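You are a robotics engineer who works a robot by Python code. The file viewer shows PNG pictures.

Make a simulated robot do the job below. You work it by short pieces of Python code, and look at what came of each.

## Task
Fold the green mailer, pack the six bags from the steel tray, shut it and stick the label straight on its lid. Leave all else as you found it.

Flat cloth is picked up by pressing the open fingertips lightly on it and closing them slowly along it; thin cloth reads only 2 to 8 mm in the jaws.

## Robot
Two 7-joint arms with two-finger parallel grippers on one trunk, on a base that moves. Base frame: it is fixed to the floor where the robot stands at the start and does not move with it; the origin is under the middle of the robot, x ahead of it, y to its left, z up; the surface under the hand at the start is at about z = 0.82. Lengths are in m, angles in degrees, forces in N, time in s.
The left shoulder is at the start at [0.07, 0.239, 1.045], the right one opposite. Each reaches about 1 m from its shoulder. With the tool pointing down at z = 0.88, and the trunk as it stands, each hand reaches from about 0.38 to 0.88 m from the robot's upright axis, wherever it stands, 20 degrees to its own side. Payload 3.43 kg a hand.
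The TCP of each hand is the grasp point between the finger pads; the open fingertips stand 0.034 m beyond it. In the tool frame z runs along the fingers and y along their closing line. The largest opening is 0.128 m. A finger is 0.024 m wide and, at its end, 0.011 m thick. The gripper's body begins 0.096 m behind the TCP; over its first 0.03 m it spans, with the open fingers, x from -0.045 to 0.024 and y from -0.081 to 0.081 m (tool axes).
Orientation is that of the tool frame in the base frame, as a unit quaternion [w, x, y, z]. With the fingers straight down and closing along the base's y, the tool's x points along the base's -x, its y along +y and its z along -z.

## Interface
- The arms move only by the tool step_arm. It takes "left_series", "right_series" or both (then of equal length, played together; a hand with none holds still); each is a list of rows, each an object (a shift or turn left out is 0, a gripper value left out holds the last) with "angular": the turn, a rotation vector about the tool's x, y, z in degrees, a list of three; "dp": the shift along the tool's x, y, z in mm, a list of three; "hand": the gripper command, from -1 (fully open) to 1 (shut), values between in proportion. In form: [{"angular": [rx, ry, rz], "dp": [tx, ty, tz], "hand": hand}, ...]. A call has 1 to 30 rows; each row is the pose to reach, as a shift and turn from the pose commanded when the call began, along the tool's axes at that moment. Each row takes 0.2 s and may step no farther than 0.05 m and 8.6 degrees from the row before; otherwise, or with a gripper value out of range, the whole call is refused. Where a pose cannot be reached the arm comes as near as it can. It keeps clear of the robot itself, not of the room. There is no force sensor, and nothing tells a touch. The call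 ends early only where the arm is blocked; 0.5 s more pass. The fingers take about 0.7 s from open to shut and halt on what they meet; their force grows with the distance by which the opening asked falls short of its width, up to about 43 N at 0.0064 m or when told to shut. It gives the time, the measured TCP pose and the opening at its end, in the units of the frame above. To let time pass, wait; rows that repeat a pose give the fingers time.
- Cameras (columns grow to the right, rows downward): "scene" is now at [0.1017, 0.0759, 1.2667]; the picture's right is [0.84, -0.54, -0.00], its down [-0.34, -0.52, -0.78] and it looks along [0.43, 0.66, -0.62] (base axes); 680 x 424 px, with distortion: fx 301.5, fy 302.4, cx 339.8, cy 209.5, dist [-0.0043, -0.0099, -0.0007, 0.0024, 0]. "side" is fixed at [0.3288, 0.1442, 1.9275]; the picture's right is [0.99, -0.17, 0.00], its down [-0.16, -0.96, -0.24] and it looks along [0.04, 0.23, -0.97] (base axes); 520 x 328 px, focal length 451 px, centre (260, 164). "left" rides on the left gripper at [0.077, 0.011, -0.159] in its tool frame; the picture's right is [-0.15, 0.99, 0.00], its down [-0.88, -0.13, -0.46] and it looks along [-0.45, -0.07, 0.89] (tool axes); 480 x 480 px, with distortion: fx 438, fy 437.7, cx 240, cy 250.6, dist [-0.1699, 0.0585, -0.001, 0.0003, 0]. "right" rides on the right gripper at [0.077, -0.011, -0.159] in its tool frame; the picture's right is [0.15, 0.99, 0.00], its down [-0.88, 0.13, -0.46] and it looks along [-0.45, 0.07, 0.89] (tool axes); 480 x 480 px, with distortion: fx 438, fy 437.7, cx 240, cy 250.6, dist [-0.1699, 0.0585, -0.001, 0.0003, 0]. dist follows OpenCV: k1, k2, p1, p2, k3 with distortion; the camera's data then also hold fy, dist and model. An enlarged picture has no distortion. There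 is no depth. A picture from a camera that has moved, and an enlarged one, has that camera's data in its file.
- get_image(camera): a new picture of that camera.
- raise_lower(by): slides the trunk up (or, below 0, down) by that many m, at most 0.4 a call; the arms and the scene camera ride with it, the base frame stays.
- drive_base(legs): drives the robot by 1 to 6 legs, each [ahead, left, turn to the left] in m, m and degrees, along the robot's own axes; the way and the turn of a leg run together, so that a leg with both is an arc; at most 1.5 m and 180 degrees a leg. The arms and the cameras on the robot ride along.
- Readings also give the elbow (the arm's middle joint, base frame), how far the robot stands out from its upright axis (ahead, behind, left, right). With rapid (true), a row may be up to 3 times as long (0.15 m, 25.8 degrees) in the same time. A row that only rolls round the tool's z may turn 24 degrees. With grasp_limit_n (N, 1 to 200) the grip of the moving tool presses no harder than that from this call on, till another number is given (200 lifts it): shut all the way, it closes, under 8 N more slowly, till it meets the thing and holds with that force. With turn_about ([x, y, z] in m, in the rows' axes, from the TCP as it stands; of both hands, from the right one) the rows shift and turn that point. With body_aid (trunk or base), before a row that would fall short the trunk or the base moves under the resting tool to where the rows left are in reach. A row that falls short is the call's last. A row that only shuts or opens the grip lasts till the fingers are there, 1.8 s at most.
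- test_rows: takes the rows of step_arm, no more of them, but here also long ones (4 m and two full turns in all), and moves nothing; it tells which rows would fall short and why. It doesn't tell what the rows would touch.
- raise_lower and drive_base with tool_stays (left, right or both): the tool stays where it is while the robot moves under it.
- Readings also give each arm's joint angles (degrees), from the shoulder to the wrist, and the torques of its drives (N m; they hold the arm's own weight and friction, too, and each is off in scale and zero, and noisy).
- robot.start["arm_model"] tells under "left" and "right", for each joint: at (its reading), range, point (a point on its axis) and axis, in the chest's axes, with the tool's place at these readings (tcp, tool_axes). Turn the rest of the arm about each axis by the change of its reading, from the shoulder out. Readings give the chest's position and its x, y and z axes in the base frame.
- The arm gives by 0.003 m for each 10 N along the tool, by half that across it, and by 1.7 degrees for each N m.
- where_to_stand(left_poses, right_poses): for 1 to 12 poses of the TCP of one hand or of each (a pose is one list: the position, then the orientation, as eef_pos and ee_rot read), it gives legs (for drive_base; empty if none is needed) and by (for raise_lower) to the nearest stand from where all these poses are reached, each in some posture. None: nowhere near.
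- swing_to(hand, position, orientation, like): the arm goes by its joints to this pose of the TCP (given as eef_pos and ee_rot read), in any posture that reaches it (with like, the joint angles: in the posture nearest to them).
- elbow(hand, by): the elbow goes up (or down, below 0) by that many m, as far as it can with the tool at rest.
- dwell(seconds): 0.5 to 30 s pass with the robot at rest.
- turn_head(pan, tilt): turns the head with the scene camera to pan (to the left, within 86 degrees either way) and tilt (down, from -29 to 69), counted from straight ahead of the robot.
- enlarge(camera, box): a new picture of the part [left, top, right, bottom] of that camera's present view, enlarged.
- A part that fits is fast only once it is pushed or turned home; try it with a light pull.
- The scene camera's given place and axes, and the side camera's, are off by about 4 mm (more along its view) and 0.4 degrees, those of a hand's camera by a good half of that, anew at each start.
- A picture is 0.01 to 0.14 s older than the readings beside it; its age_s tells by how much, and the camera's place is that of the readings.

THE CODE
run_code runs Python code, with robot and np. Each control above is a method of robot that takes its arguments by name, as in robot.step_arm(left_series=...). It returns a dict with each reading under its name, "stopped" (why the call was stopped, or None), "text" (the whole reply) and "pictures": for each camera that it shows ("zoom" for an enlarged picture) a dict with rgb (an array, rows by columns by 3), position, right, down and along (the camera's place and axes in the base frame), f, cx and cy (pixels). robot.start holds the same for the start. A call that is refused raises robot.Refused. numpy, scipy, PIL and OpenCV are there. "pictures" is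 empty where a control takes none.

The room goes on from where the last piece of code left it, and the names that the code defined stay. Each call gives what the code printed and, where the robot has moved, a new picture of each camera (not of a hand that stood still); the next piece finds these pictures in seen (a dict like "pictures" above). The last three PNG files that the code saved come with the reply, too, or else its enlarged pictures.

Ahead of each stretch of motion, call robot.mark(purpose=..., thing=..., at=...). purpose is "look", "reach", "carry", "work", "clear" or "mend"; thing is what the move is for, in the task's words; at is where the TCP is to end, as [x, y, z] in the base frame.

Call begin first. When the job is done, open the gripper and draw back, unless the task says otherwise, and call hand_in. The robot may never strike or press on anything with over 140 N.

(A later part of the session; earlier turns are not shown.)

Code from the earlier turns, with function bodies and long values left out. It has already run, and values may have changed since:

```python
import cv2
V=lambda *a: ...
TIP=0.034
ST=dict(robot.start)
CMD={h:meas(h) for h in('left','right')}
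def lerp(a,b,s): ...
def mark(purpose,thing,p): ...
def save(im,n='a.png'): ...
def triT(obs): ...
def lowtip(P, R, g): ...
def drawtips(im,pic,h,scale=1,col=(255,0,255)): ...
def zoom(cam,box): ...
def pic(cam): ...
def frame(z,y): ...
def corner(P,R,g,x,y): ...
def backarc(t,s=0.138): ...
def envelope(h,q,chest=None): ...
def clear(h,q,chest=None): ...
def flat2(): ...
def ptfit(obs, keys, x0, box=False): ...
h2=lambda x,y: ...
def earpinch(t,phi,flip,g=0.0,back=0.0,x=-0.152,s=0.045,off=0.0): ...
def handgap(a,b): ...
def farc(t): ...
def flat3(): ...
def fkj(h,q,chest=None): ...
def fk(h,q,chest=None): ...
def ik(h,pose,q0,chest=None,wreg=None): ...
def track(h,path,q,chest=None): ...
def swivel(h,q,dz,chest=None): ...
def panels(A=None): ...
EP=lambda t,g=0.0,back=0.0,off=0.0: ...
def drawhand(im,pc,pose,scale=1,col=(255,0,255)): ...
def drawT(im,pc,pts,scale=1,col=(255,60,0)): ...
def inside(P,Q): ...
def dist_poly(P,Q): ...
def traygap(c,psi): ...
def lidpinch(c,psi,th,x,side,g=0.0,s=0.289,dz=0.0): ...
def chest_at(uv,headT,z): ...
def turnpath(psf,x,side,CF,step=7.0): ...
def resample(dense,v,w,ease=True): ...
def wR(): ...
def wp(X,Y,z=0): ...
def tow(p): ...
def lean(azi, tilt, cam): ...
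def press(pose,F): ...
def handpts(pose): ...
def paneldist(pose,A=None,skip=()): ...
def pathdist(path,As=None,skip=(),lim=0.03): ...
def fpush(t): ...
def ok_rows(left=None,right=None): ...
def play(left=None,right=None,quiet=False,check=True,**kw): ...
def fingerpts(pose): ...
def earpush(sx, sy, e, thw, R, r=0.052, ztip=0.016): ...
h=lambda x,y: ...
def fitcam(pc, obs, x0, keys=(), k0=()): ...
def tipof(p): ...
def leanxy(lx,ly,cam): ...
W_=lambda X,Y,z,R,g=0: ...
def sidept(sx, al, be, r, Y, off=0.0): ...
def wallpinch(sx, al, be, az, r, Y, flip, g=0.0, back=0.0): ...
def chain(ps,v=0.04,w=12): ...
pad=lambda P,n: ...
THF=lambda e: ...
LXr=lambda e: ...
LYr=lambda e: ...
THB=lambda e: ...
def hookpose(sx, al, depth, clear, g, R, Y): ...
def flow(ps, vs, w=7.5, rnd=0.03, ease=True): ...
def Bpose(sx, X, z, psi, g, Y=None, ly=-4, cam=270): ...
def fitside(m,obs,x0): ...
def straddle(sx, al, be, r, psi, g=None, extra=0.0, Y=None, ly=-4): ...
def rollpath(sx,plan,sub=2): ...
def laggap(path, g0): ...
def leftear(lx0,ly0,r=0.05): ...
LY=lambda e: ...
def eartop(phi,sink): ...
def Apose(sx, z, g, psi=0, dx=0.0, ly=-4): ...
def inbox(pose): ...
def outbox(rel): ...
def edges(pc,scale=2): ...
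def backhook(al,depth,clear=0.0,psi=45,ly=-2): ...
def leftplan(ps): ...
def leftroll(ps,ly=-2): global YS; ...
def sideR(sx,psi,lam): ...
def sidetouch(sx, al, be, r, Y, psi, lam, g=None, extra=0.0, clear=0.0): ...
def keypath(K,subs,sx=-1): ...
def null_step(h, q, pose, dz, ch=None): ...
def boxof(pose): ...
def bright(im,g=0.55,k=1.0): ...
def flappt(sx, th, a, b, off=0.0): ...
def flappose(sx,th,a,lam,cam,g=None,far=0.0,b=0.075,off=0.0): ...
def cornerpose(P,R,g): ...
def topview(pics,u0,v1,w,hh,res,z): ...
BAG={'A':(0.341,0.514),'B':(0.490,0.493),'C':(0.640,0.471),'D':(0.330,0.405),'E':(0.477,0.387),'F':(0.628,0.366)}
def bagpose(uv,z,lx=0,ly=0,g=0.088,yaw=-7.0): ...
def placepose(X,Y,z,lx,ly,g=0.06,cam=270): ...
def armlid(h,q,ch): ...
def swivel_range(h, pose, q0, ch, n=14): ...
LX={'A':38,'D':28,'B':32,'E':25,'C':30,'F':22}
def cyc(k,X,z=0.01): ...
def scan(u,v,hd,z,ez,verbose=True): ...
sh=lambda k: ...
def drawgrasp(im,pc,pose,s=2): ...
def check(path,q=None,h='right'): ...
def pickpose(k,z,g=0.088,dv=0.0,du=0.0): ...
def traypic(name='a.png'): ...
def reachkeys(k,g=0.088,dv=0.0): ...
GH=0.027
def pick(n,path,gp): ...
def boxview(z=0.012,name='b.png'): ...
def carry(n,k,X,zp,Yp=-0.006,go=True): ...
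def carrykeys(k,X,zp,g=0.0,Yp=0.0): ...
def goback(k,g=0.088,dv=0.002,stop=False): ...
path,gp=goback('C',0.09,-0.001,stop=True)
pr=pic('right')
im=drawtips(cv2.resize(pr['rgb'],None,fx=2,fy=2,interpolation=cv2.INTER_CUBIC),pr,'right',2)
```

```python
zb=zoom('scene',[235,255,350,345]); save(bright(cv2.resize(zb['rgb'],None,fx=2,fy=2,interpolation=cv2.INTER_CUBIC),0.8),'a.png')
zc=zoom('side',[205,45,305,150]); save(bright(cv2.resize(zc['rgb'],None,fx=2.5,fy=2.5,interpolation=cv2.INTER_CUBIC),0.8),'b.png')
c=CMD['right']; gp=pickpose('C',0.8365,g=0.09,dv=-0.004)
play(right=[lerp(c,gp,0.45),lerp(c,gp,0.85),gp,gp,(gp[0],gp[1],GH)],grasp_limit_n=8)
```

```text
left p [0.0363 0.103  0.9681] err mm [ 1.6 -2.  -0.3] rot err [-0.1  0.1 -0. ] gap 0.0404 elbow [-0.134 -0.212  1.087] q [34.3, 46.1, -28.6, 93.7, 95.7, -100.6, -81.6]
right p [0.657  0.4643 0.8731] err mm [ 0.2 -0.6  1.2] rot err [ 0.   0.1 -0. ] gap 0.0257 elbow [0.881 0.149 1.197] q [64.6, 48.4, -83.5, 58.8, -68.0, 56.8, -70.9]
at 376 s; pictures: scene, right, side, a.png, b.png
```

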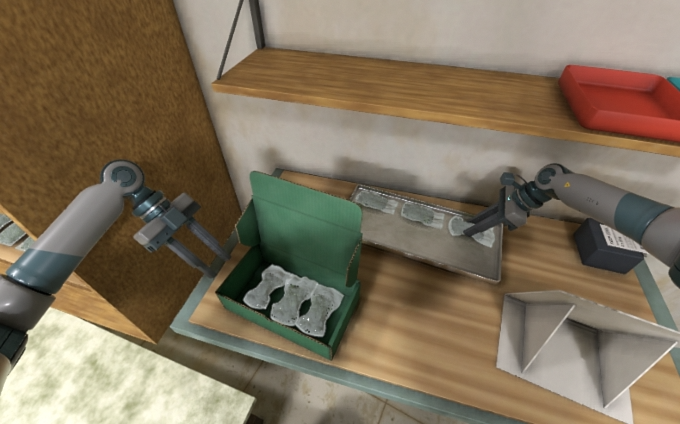

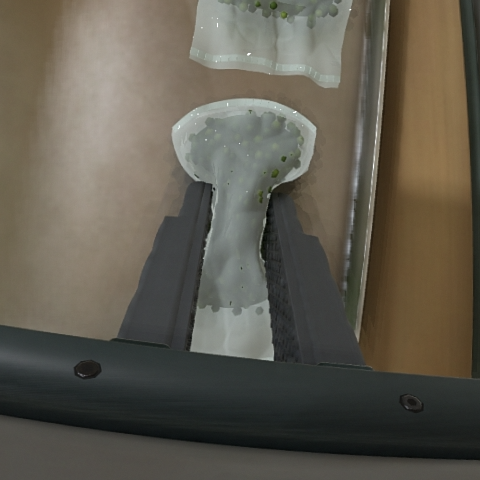

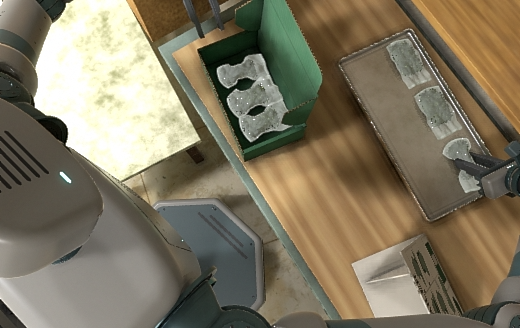

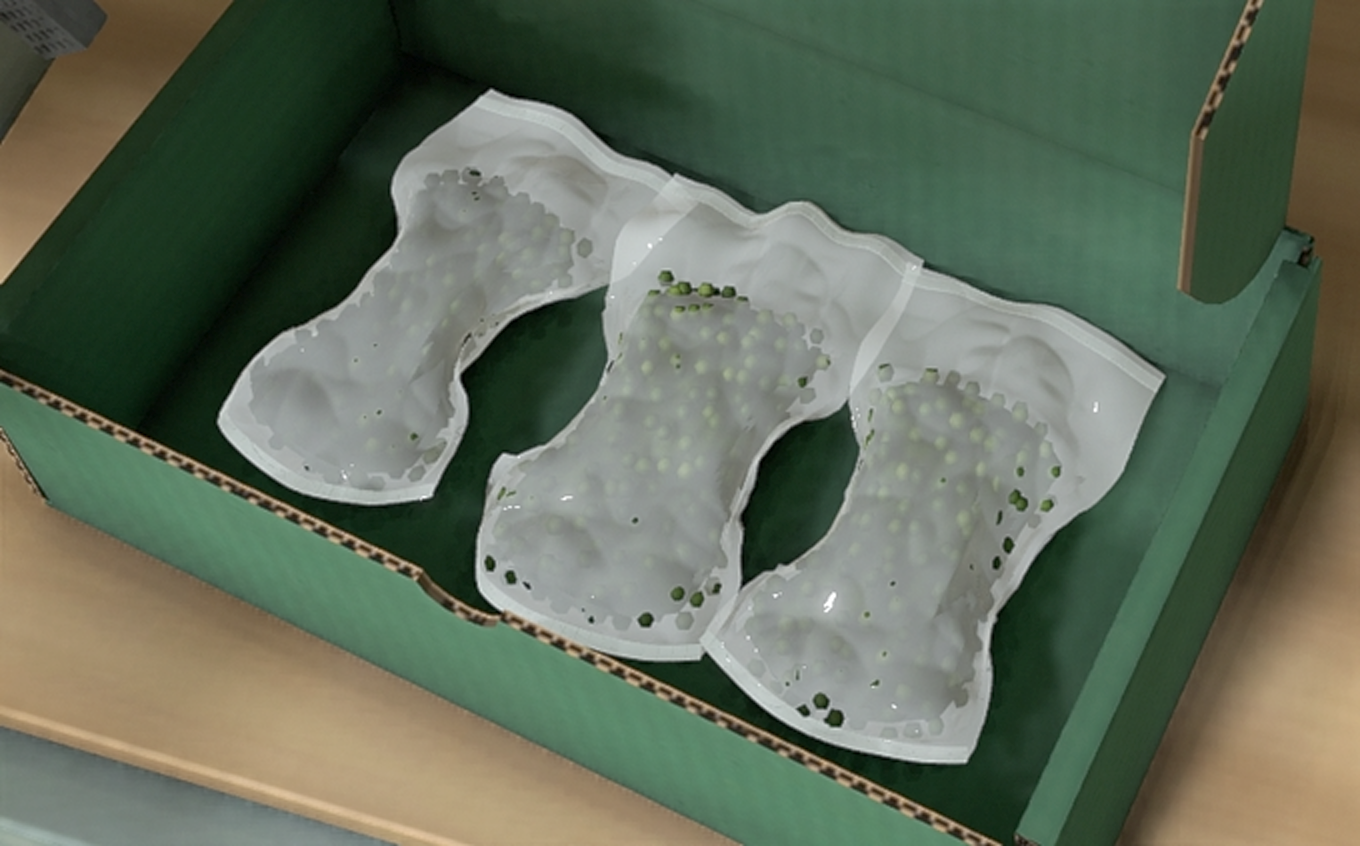

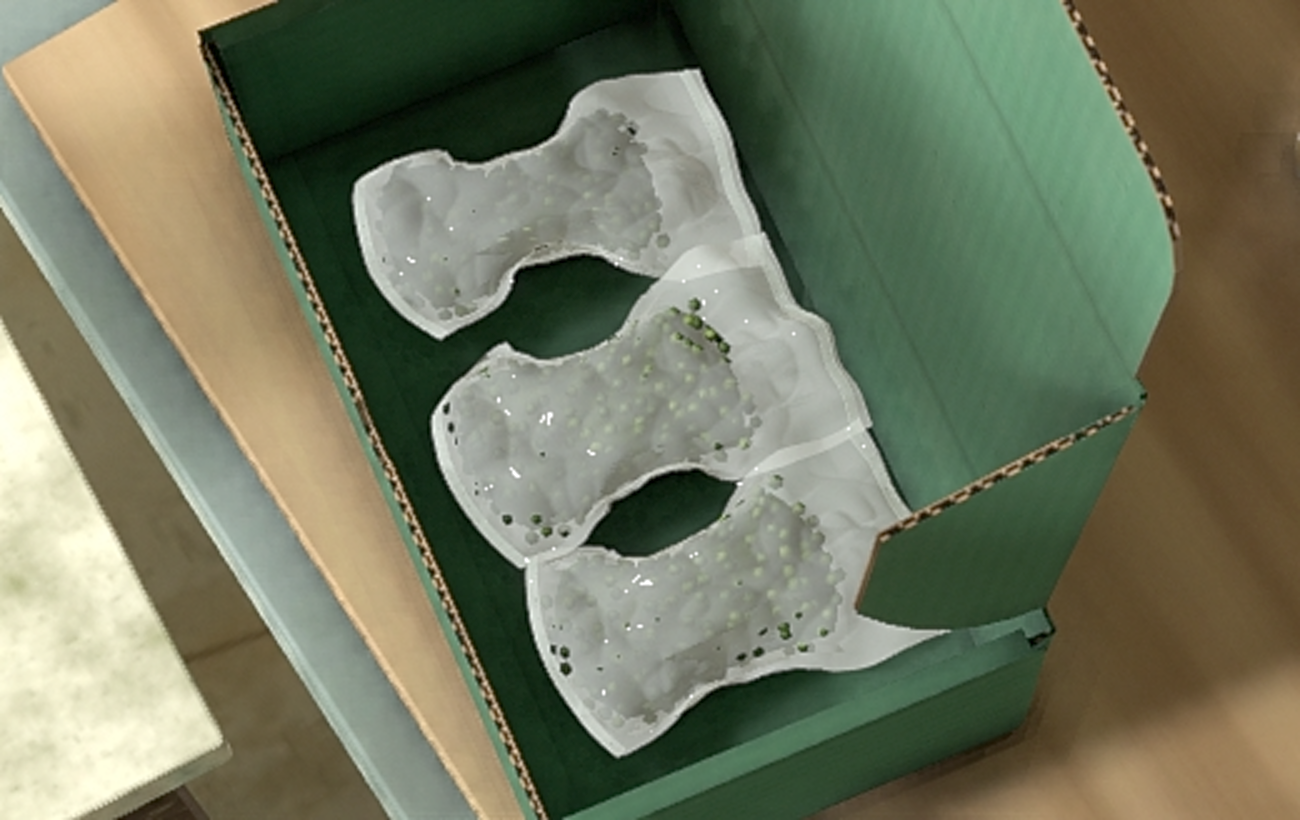

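```python
s25=lambda x,y:((x+0.5)/2.5-0.5,(y+0.5)/2.5-0.5)
for n,(a_,b_) in dict(mid=((635,520),(542,454)),right=((892,583),(629,619)),right2=((943,480),(739,583)),left=((375,346),(474,211)),corner=((968,762),(620,757)),flap=((492,90),(699,70)),wall=((1021,843),(548,822))).items():
    X,e=triT([(zb,h(*a_)),(zc,s25(*b_))]); print(n,tow(X).round(3),e)
carry(4,'C',-0.07,0.032,Yp=-0.004,go=False)
```

```text
mid [ 0.01  -0.033  0.031] [0.0015 0.0015]
right [ 0.083 -0.033  0.062] [0.0007 0.0007]
right2 [0.075 0.008 0.03 ] [0.0015 0.0015]
left [-0.074 -0.022  0.037] [0.0013 0.0013]
corner [ 0.109 -0.048  0.017] [0.0016 0.0016]
flap [-0.105  0.071  0.007] [0.0012 0.0012]
wall [ 0.141 -0.083  0.093] [0.0005 0.0005]
25 rows; ik 0.0 margins [ 83.  14.  38.   9.  47.  29. 102.] {'shelf': 0.03, 'stand': 0.062, 'unit': 0.323} arm-lid 0.039 panels {} other hand 0.046 elbow end [0.472 0.173 1.239]
at 376 s; pictures: none, as the robot has not moved
```

```python
carry(4,'C',-0.072,0.031,Yp=-0.005)
path,gp=goback('B',0.085,-0.004); q=check(path)
```

```text
25 rows; ik 0.0 margins [ 83.  13.  38.   9.  47.  29. 102.] {'shelf': 0.03, 'stand': 0.062, 'unit': 0.321} arm-lid 0.04 panels {} other hand 0.044 elbow end [0.47  0.172 1.238]
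left p [0.0338 0.1023 0.9674] err mm [-1.  -2.7 -1. ] rot err [0. 0. 0.] gap 0.0404 elbow [-0.134 -0.21   1.087] q [34.2, 46.0, -28.7, 93.7, 95.5, -100.5, -81.5]
right p [0.1483 0.1081 0.9027] err mm [-0.2 -1.4 -2.2] rot err [-0.1 -0.1 -0.2] gap 0.0545 elbow [0.468 0.171 1.239] q [79.3, -8.5, -109.4, 91.2, -117.3, 75.0, -47.8]
25 rows; ik 0.0 margins [ 84.  14.  39.   9.  48.  30. 109.] {'shelf': 0.028, 'stand': 0.052, 'unit': 0.322} arm-lid 0.048 panels {} other hand 0.042 elbow end [0.78  0.187 1.179]
at 383 s; pictures: scene, right, side, a.png
```

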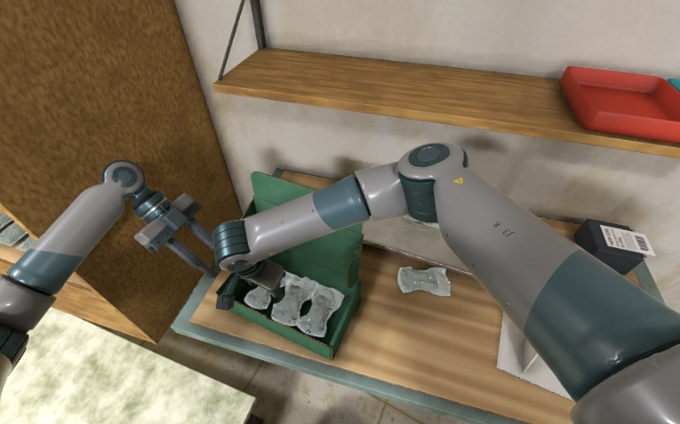

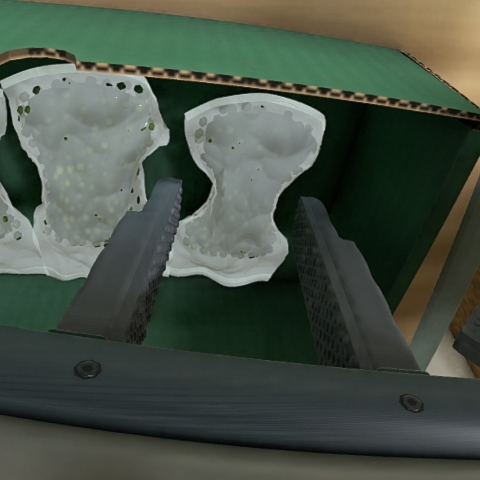

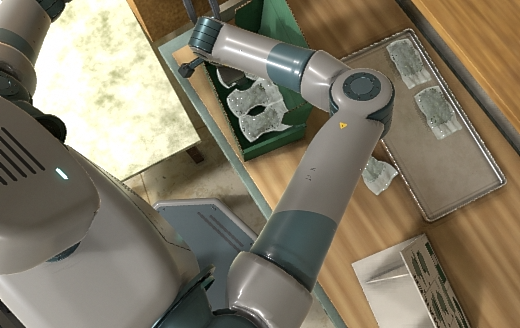

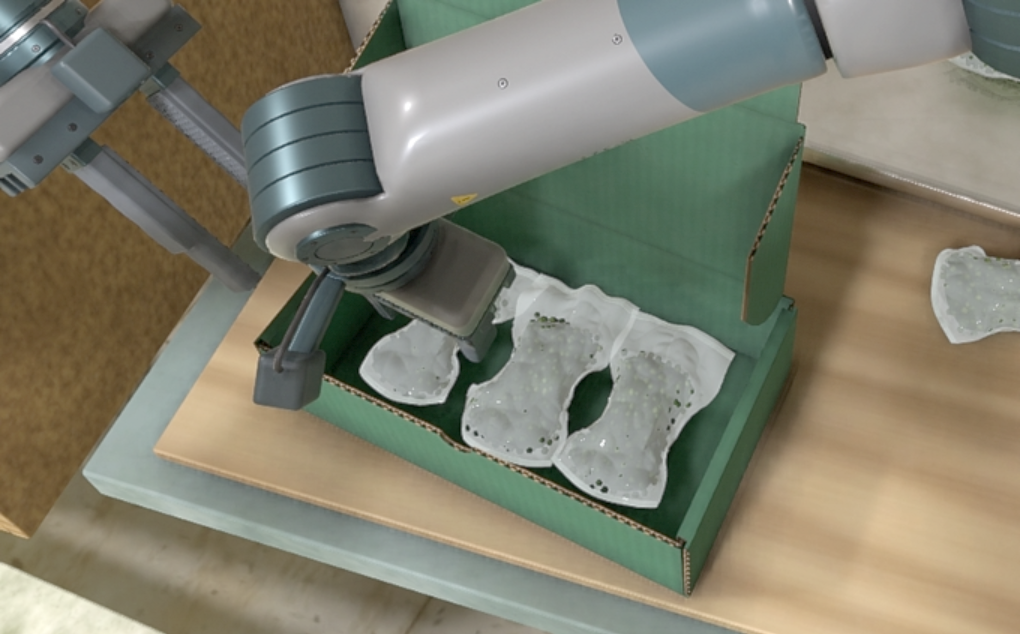

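```python
zb=zoom('scene',[380,245,475,315]); zc=zoom('side',[345,140,425,210])
im=np.hstack([bright(topview([zb],0.44,0.35,0.2,0.17,0.0003,0.845),0.8),bright(topview([zc],0.44,0.35,0.2,0.17,0.0003,0.845),0.8)])
for u in np.arange(0.46,0.64,0.04):
    x=int(round((u-0.44)/0.0003)); cv2.line(im,(x,0),(x,10),(255,255,0),1); cv2.putText(im,'%.2f'%u,(x-15,24),0,0.4,(255,255,0),1)
for v in np.arange(0.2,0.35,0.04):
    y=int(round((0.35-v)/0.0003)); cv2.line(im,(0,y),(10,y),(255,255,0),1); cv2.putText(im,'%.2f'%v,(12,y+4),0,0.4,(255,255,0),1)
save(im,'a.png'); print(im.shape)
```

```text
(567, 1334, 3)
at 383 s; pictures: a.png
```

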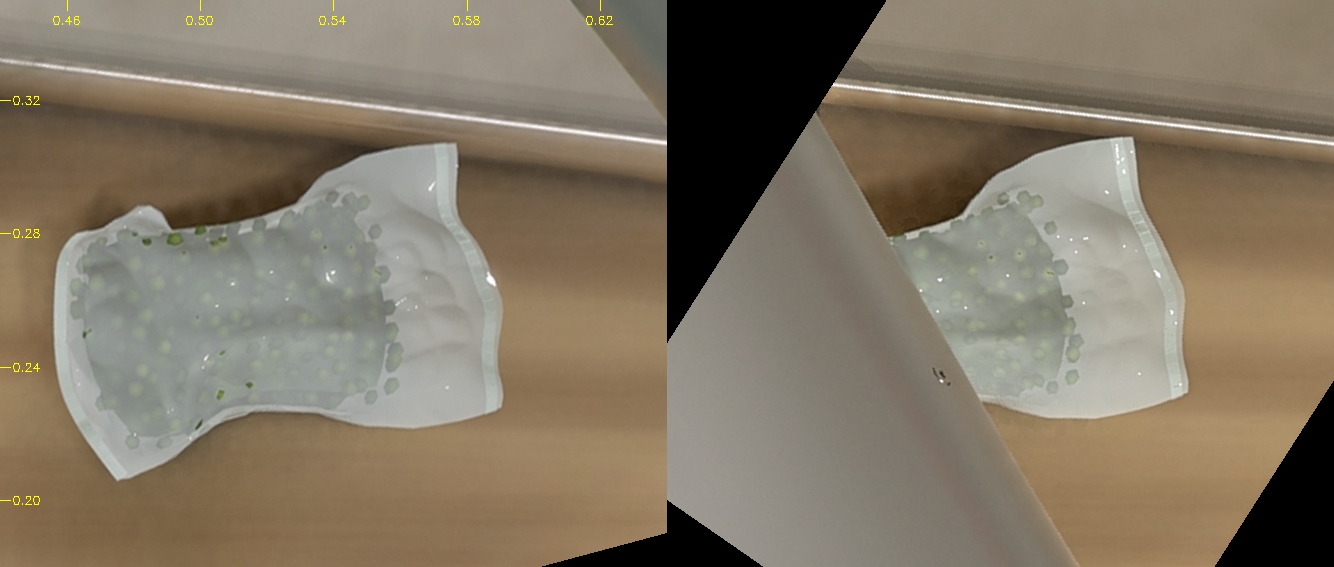

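```python
GH=0.010
c=CMD['right']; t=tipof(c)
uv=(0.513,0.255); gp=bagpose(uv,0.8335,10,g=0.076,yaw=9.0); pg=bagpose((uv[0]+0.002,uv[1]),0.878,10,g=0.076,yaw=9.0)
a=W_(t[0]+0.006,-0.028,0.112,leanxy(5,-12,270),c[2]); w3=W_(0.15,-0.055,0.118,leanxy(3,-4,254),0.06); w2=W_(0.245,0.05,0.112,leanxy(5,0,226),0.075)
path=flow([c,a,w3,w2,pg,gp],[0.028,0.04,0.045,0.042,0.019,0.013],w=8.2,rnd=[0.03,0.05,0.06,0.014]); check(path)
for x in path[-5:]: print((x[0]+x[1]@V(0,0,TIP)).round(3),round(x[2],3))
mark('mend','bag 4 that slipped onto the table',gp[0])
play(right=path+[gp,(gp[0],gp[1],GH)],grasp_limit_n=8)
q=np.array(ST['right_joint angles'])
for k,ls in(('B',(15,22,32)),('A',(22,28,38))):
    for lx in ls:
        LX[k]=lx; print(k,lx,end=' '); check(chain([CMD['right'],pickpose(k,0.868),pickpose(k,0.835)],0.03,8))
```

```text
20 rows; ik 0.0 margins [ 84.  14.  39.  10.  48.  30. 124.] {'shelf': 0.065, 'stand': 0.066, 'unit': 0.322} arm-lid 0.047 panels {'dL': (0.014, 8)} other hand 0.042 elbow end [0.861 0.168 1.221]
[0.511 0.242 0.887] 0.076
[0.514 0.254 0.874] 0.076
[0.514 0.255 0.857] 0.076
[0.513 0.255 0.842] 0.076
[0.513 0.255 0.836] 0.076
left p [0.0344 0.1025 0.9676] err mm [-0.3 -2.5 -0.8] rot err [0.1 0.1 0. ] gap 0.0404 elbow [-0.131 -0.214  1.087] q [34.1, 46.0, -28.7, 93.4, 95.5, -100.4, -81.9]
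right p [0.5197 0.2566 0.87  ] err mm [0.8 0.6 0.9] rot err [-0.1 -0.4  0.2] gap 0.0122 elbow [0.864 0.166 1.223] q [71.8, 45.6, -100.4, 105.0, -105.7, 62.2, -21.8]
B 15 10 rows; ik 0.0 margins [ 96.  49.  48.  45.  62.  50. 121.] {'shelf': -0.002, 'stand': 0.073, 'unit': 0.692} arm-lid 0.175 panels {} other hand 0.414 elbow end [0.724 0.208 1.203]
B 22 10 rows; ik 0.0 margins [ 98.  52.  48.  44.  62.  54. 117.] {'shelf': 0.008, 'stand': 0.065, 'unit': 0.699} arm-lid 0.179 panels {} other hand 0.417 elbow end [0.75  0.201 1.195]
B 32 10 rows; ik 0.0 margins [ 98.  56.  48.  44.  62.  56. 108.] {'shelf': 0.029, 'stand': 0.051, 'unit': 0.704} arm-lid 0.184 panels {} other hand 0.422 elbow end [0.776 0.189 1.178]
A 22 13 rows; ik 0.081 margins [ 97.  25.  48.   8.  61.  51. 105.] {'shelf': 0.007, 'stand': 0.075, 'unit': 0.57} arm-lid 0.134 panels {} other hand 0.402 elbow end [0.574 0.197 1.191]
A 28 13 rows; ik 0.0 margins [ 98.  28.  48.  11.  61.  54. 101.] {'shelf': 0.017, 'stand': 0.07, 'unit': 0.58} arm-lid 0.152 panels {} other hand 0.404 elbow end [0.566 0.194 1.187]
A 38 13 rows; ik 0.0 margins [99. 35. 48. 22. 61. 55. 99.] {'shelf': 0.04, 'stand': 0.054, 'unit': 0.58} arm-lid 0.169 panels {} other hand 0.407 elbow end [0.622 0.196 1.165]
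at 392 s; pictures: scene, right, side
```

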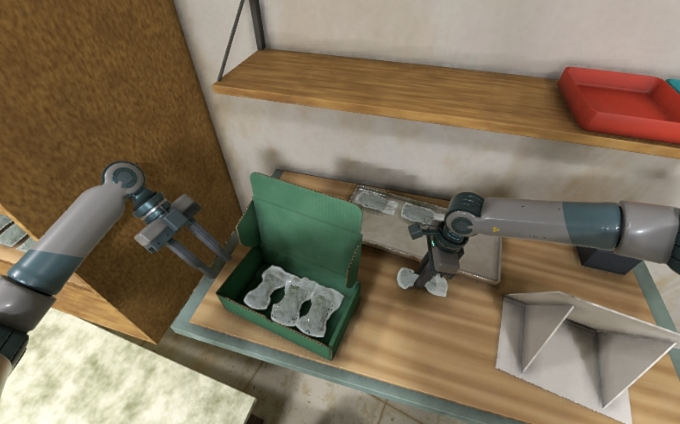

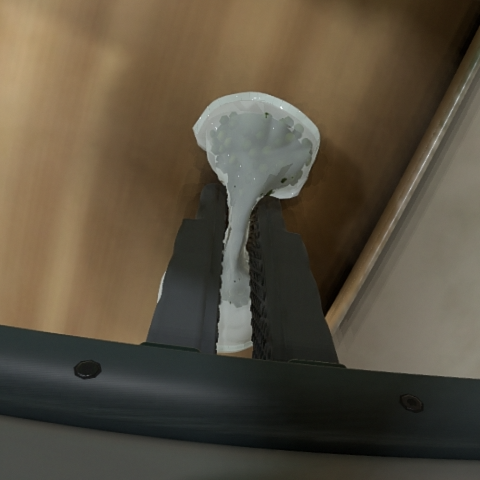

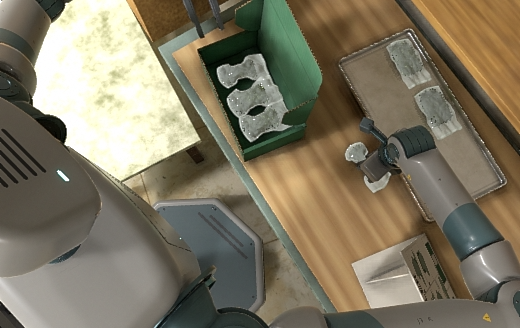

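```python
LX.update(B=30,A=33)
c=CMD['right']; l,w1,w2,w3,a,b,p=carrykeys('C',-0.072,0.031,g=GH,Yp=-0.005)
l=bagpose((0.511,0.25),0.885,10,g=GH,yaw=9.0)
path=flow([c,l,w2,w3,a,b,p],[0.018,0.03,0.042,0.042,0.038,0.028,0.018],w=8.2,rnd=[0.025,0.06,0.05,0.035,0.02]); check(path)
assert max(abs(x[2]-GH) for x in path)<1e-6
mark('carry','bag 4 into the green mailer',p[0])
play(right=path); g_=ST['right_finger_gap']; pr0=pic('right')
play(right=[(p[0],p[1],0.05)])
z1=zoom('scene',[190,200,380,370]); save(bright(cv2.resize(z1['rgb'],None,fx=1.5,fy=1.5),0.7),'a.png'); save(bright(pr0['rgb'],0.7),'b.png')
path,gp=goback('B',0.085,-0.004); q=check(path)
```

```text
20 rows; ik 0.0 margins [ 83.  14.  37.   8.  47.  29. 124.] {'shelf': 0.065, 'stand': 0.071, 'unit': 0.321} arm-lid 0.04 panels {} other hand 0.045 elbow end [0.469 0.171 1.24 ]
left p [0.0337 0.1022 0.9673] err mm [-1.  -2.8 -1.1] rot err [ 0.1 -0.1  0. ] gap 0.0404 elbow [-0.132 -0.211  1.088] q [34.3, 46.0, -28.7, 93.8, 95.6, -100.6, -81.4]
right p [0.15   0.109  0.9047] err mm [ 1.5 -0.5  1. ] rot err [ 0.2 -0.1 -0. ] gap 0.0095 elbow [0.47  0.171 1.242] q [79.8, -8.4, -109.8, 91.7, -117.1, 74.8, -47.5]
left p [0.0338 0.1024 0.9674] err mm [-0.9 -2.6 -1. ] rot err [ 0.1 -0.1  0. ] gap 0.0404 elbow [-0.132 -0.211  1.088] q [34.3, 46.0, -28.7, 93.8, 95.6, -100.6, -81.4]
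right p [0.1503 0.1092 0.9044] err mm [ 1.8 -0.4  0.7] rot err [ 0.2 -0.2 -0. ] gap 0.0496 elbow [0.47  0.171 1.242] q [79.8, -8.4, -109.8, 91.7, -117.1, 74.9, -47.5]
25 rows; ik 0.0 margins [ 84.  14.  38.   9.  49.  31. 111.] {'shelf': 0.024, 'stand': 0.055, 'unit': 0.322} arm-lid 0.048 panels {'dL': (0.019, 8)} other hand 0.044 elbow end [0.777 0.19  1.183]
at 398 s; pictures: scene, right, side, a.png, b.png
```

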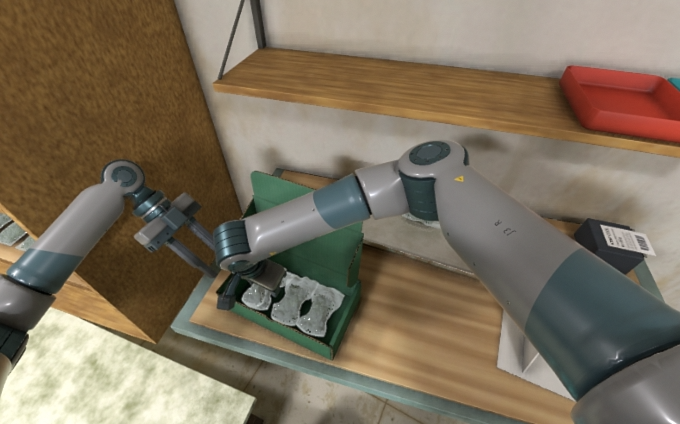

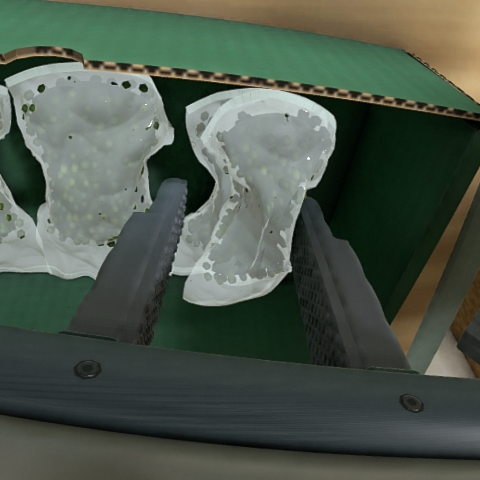

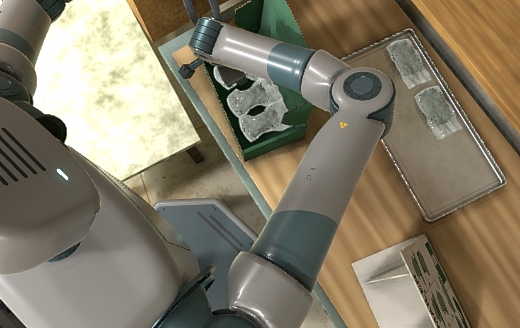

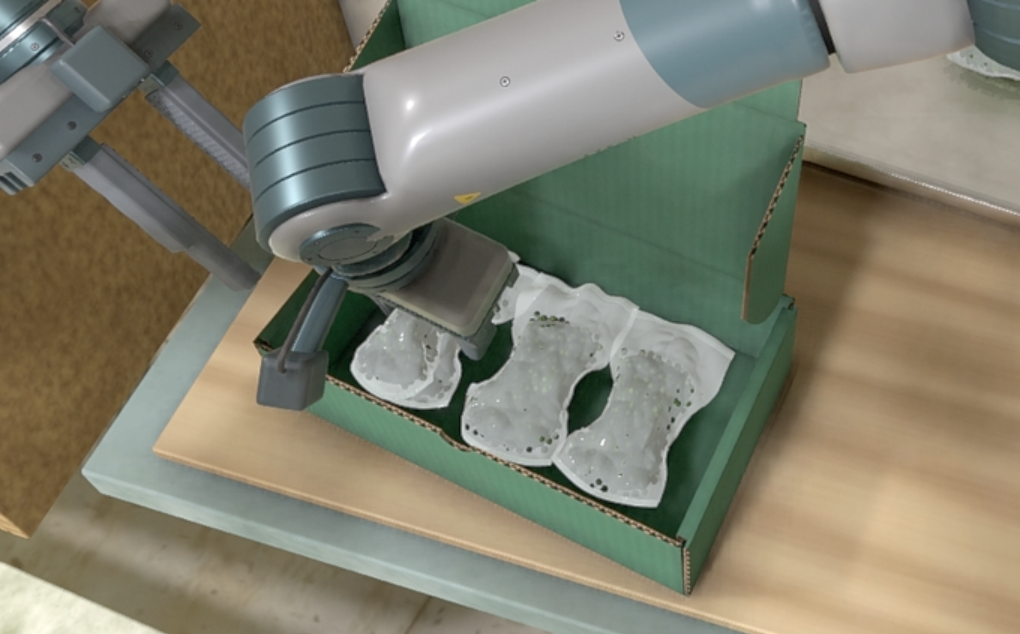

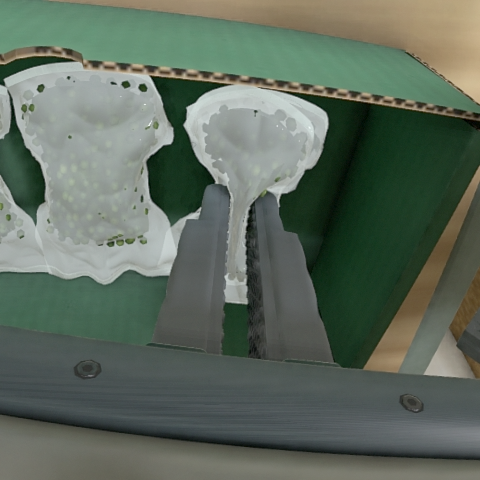

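```python
LX.update(B=32,A=34); GH=0.014
def reachkeys(k,g=0.088,dv=0.0):
    lx=LX[k]; u,v=BAG[k]; back=v>0.44
    w1=lowtip(V(0.475+(u-0.47)*0.35,0.28,0.915),leanxy(lx*0.75,0,192),g)
    return w1,pickpose(k,0.868,g=g,dv=dv,du=0.005),pickpose(k,0.834,g=g,dv=dv)
c=CMD['right']; n1=(c[0]+wR()@V(0.007,0,0.001),c[1],c[2]); n2=(c[0]+wR()@V(0.015,0,0.005),c[1],c[2])
CMD['right']=n2; path,gp=goback('B',0.085,-0.004); CMD['right']=c
path=[n1,n2]+path; check(path)
z1=pick(5,path+[gp],gp); boxview(0.03)
zr=zoom('right',[90,60,390,360]); save(zr['rgb'],'c.png')
```

```text
27 rows; ik 0.0 margins [ 84.  15.  37.   9.  47.  31. 108.] {'shelf': 0.027, 'stand': 0.051, 'unit': 0.331} arm-lid 0.039 panels {} other hand 0.051 elbow end [0.78  0.188 1.178]
left p [0.0344 0.1025 0.9677] err mm [-0.3 -2.5 -0.7] rot err [0. 0. 0.] gap 0.0404 elbow [-0.135 -0.216  1.087] q [34.2, 46.1, -28.6, 93.7, 95.6, -100.5, -81.7]
right p [0.5096 0.4884 0.8722] err mm [1.8 1.6 3. ] rot err [ 0. -0. -0.] gap 0.0188 elbow [0.786 0.185 1.181] q [66.1, 34.2, -82.9, 52.3, -72.3, 54.3, -62.9]
at 411 s; pictures: scene, right, side, a.png, b.png, c.png
```

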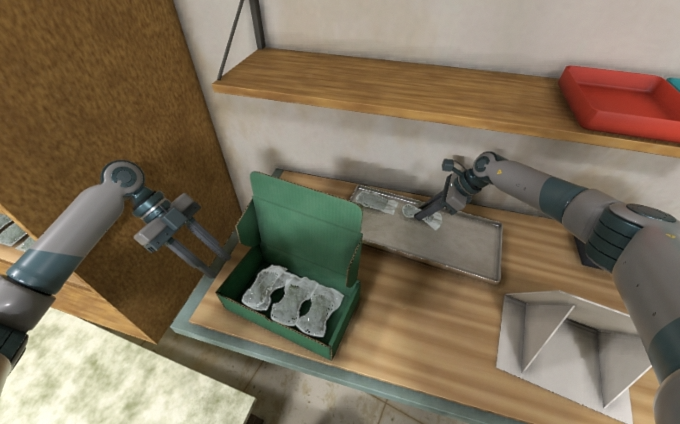

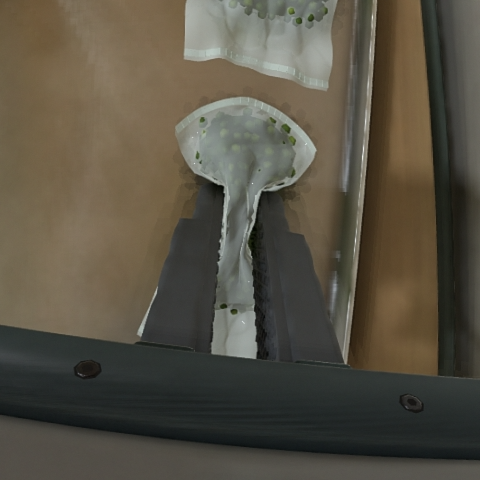

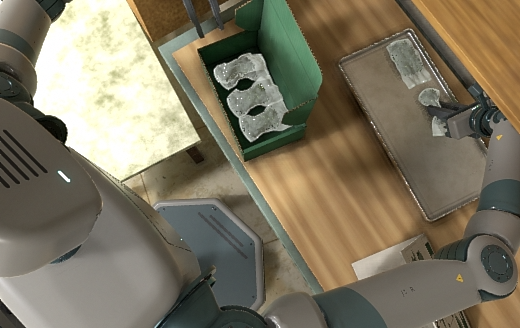

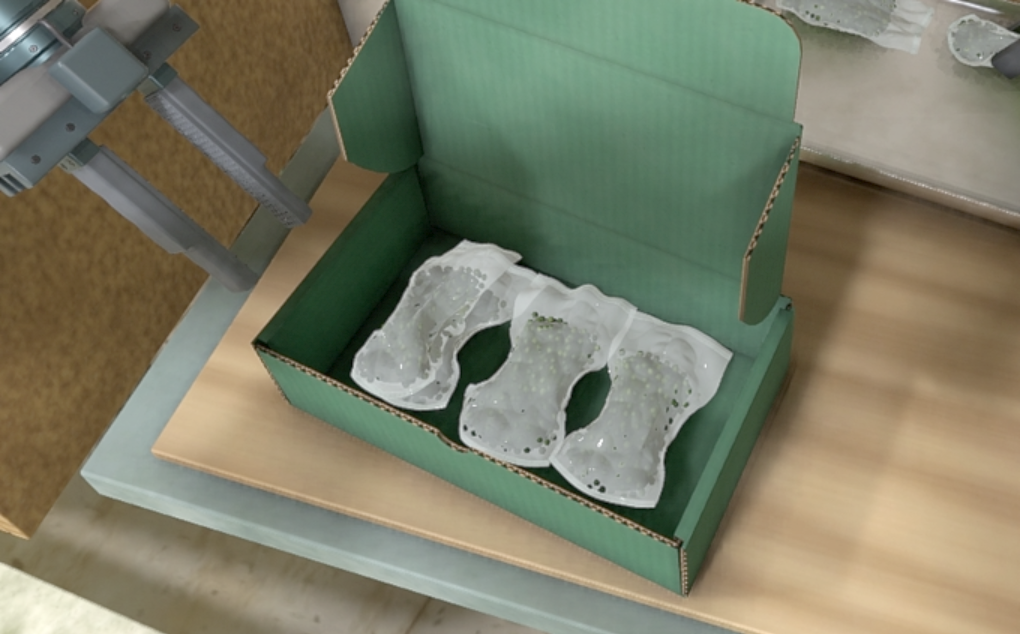

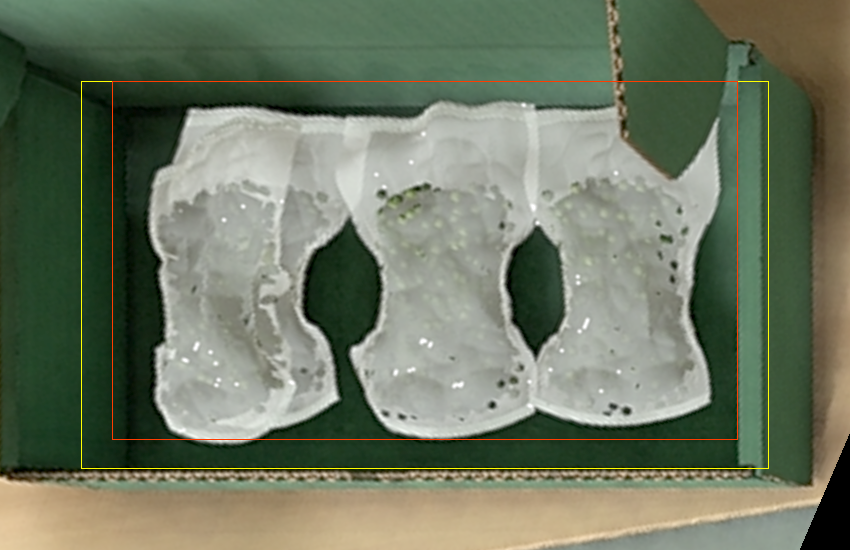

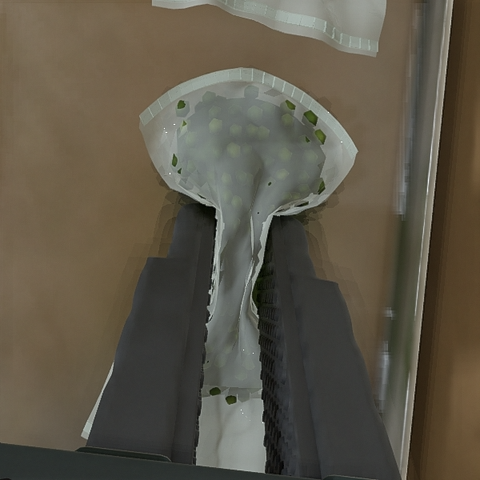

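```python
carry(5,'B',0.045,0.029,Yp=0.0)
path,gp=goback('A',0.083,-0.004); q=check(path)
```

```text
22 rows; ik 0.0 margins [ 81.  22.  33.   9.  50.  31. 110.] {'shelf': 0.028, 'stand': 0.055, 'unit': 0.421} arm-lid 0.046 panels {} other hand 0.118 elbow end [0.526 0.199 1.253]
left p [0.0336 0.1023 0.9673] err mm [-1.1 -2.7 -1.1] rot err [ 0.1 -0.1  0. ] gap 0.0404 elbow [-0.133 -0.21   1.089] q [34.2, 46.0, -28.7, 93.8, 95.6, -100.6, -81.5]
right p [0.2615 0.0956 0.8998] err mm [ 1.4 -0.6 -0. ] rot err [ 0.3 -0.1  0.1] gap 0.0544 elbow [0.526 0.195 1.253] q [81.6, -0.3, -113.2, 106.3, -115.0, 80.2, -42.3]
24 rows; ik 0.0 margins [ 83.  23.  35.  10.  50.  31. 104.] {'shelf': 0.027, 'stand': 0.062, 'unit': 0.422} arm-lid 0.053 panels {} other hand 0.126 elbow end [0.621 0.198 1.171]
at 417 s; pictures: scene, right, side, a.png
```

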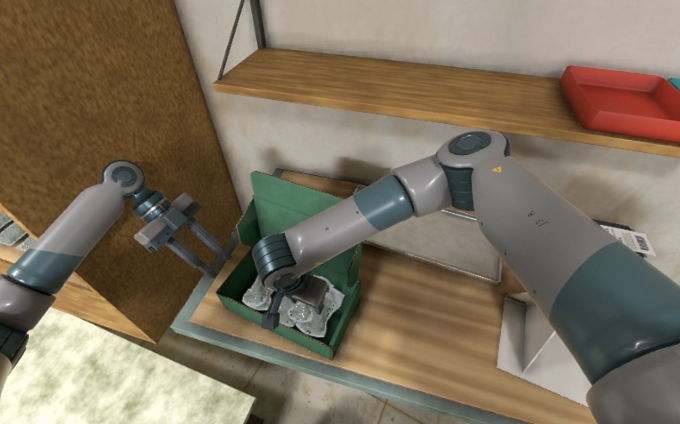

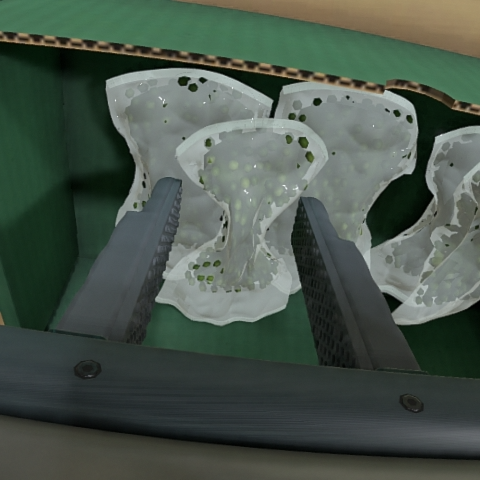

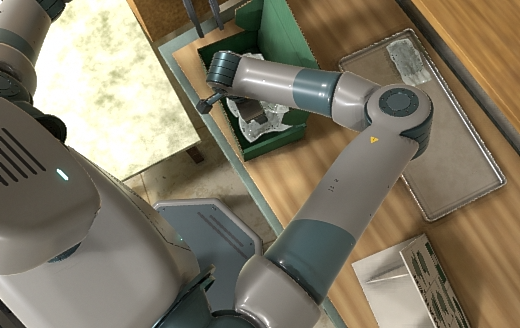

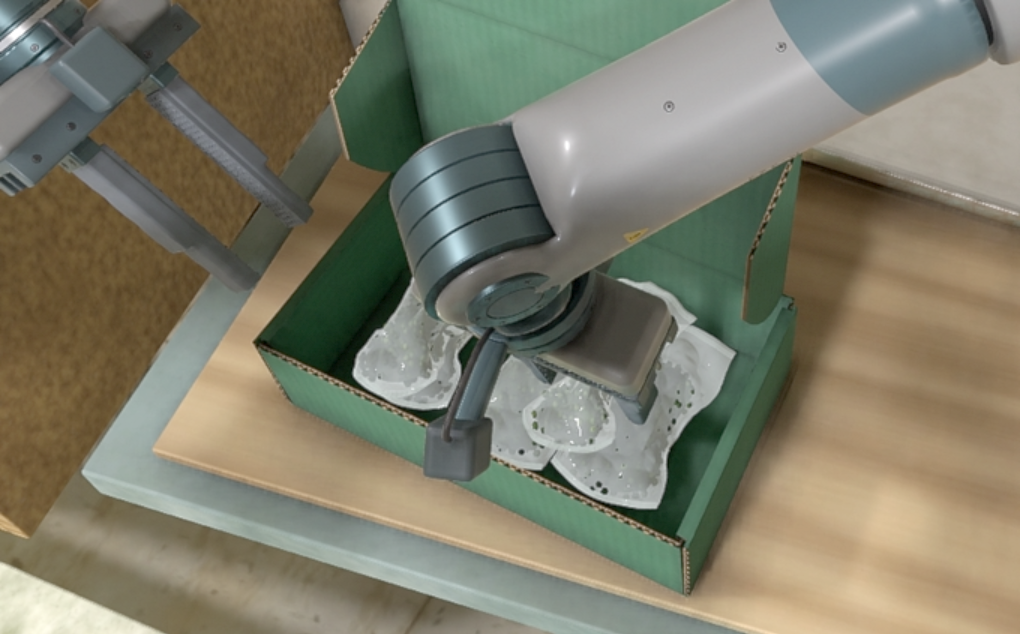

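```python
z1=pick(6,path+[gp],gp); boxview(0.03); carry(6,'A',-0.022,0.030,Yp=-0.002,go=False)
```

```text
left p [0.0337 0.102  0.9675] err mm [-1.  -3.  -0.9] rot err [0. 0. 0.] gap 0.0404 elbow [-0.134 -0.211  1.091] q [34.0, 46.0, -28.7, 93.5, 95.5, -100.4, -81.9]
right p [0.3602 0.5096 0.8714] err mm [0.4 1.9 2.5] rot err [ 0.2 -0.1  0.2] gap 0.0171 elbow [0.63  0.2   1.174] q [67.6, 13.0, -79.0, 28.4, -73.1, 55.7, -67.3]
25 rows; ik 0.0 margins [ 81.  15.  34.   9.  53.  32. 106.] {'shelf': 0.026, 'stand': 0.064, 'unit': 0.355} arm-lid 0.042 panels {} other hand 0.061 elbow end [0.474 0.177 1.255]
at 429 s; pictures: scene, right, side, a.png, b.png
```

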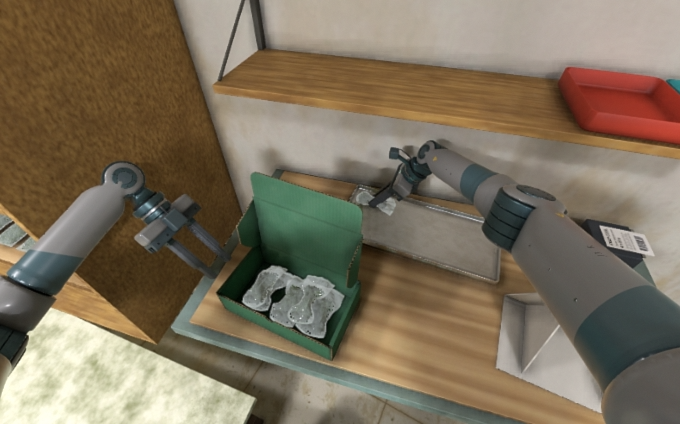

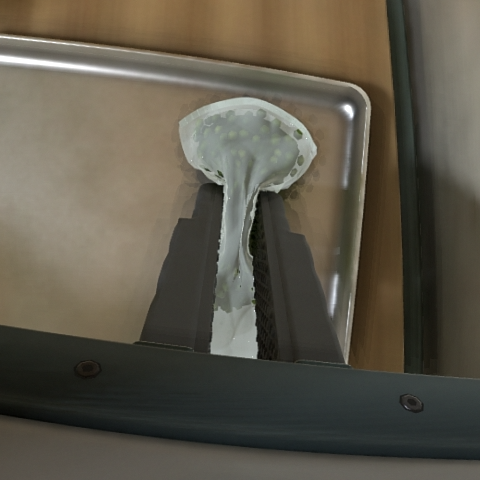

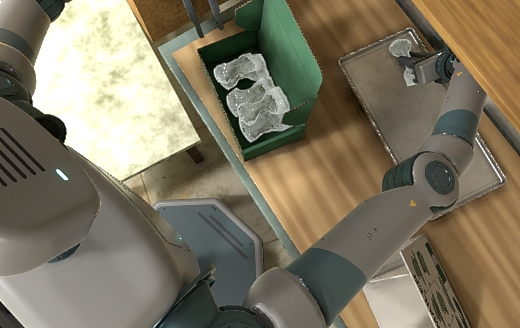

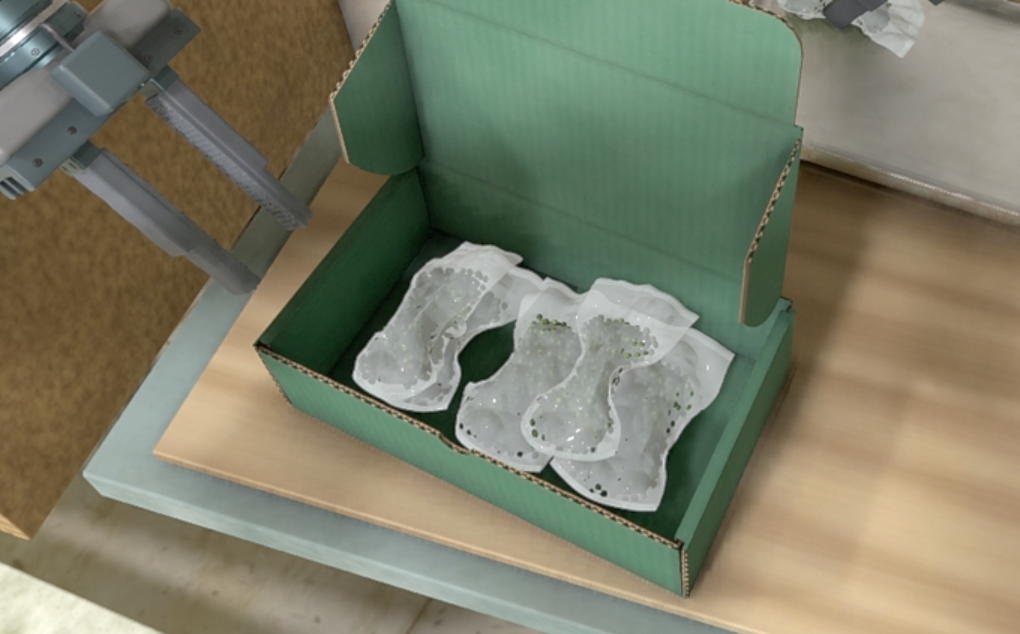

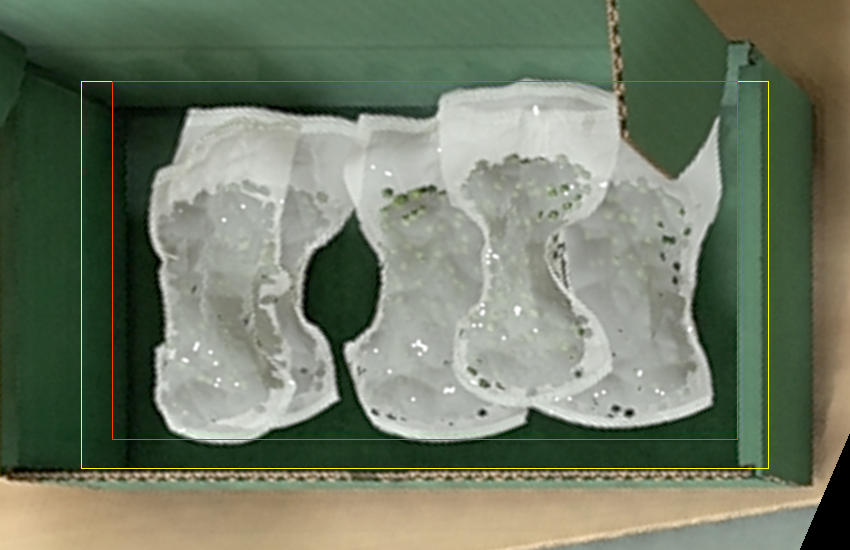

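```python
c=CMD['right']; l,w1,w2,w3,a,b,p=carrykeys('A',-0.023,0.031,g=GH,Yp=-0.003)
lo=lambda x,d:(x[0]-V(0,0,d),x[1],x[2]); w2,w3,a=lo(w2,0.008),lo(w3,0.010),lo(a,0.006)
path=flow([c,l,w1,w2,w3,a,b,p],[0.018,0.03,0.044,0.044,0.044,0.038,0.028,0.018],w=8.2,rnd=[0.02,0.06,0.06,0.05,0.035,0.02]); check(path)
assert max(abs(x[2]-GH) for x in path)<1e-6
mark('carry','bag 6 into the green mailer',p[0])
play(right=path+[p,(p[0],p[1],0.046)])
z1=zoom('scene',[190,200,380,370]); save(bright(cv2.resize(z1['rgb'],None,fx=1.5,fy=1.5),0.7),'a.png')
```

```text
25 rows; ik 0.0 margins [ 81.  15.  34.   9.  54.  32. 106.] {'shelf': 0.026, 'stand': 0.064, 'unit': 0.353} arm-lid 0.043 panels {} other hand 0.061 elbow end [0.473 0.176 1.255]
left p [0.0338 0.1022 0.9675] err mm [-0.9 -2.8 -0.9] rot err [0. 0. 0.] gap 0.0404 elbow [-0.134 -0.211  1.091] q [34.0, 45.9, -28.8, 93.5, 95.3, -100.3, -81.8]
right p [0.1944 0.1037 0.9019] err mm [ 1.8 -0.6  0.1] rot err [ 0.5 -0.1  0.1] gap 0.0462 elbow [0.475 0.175 1.254] q [81.4, -7.8, -112.1, 93.8, -111.3, 78.7, -47.7]
at 436 s; pictures: scene, right, side, a.png
```

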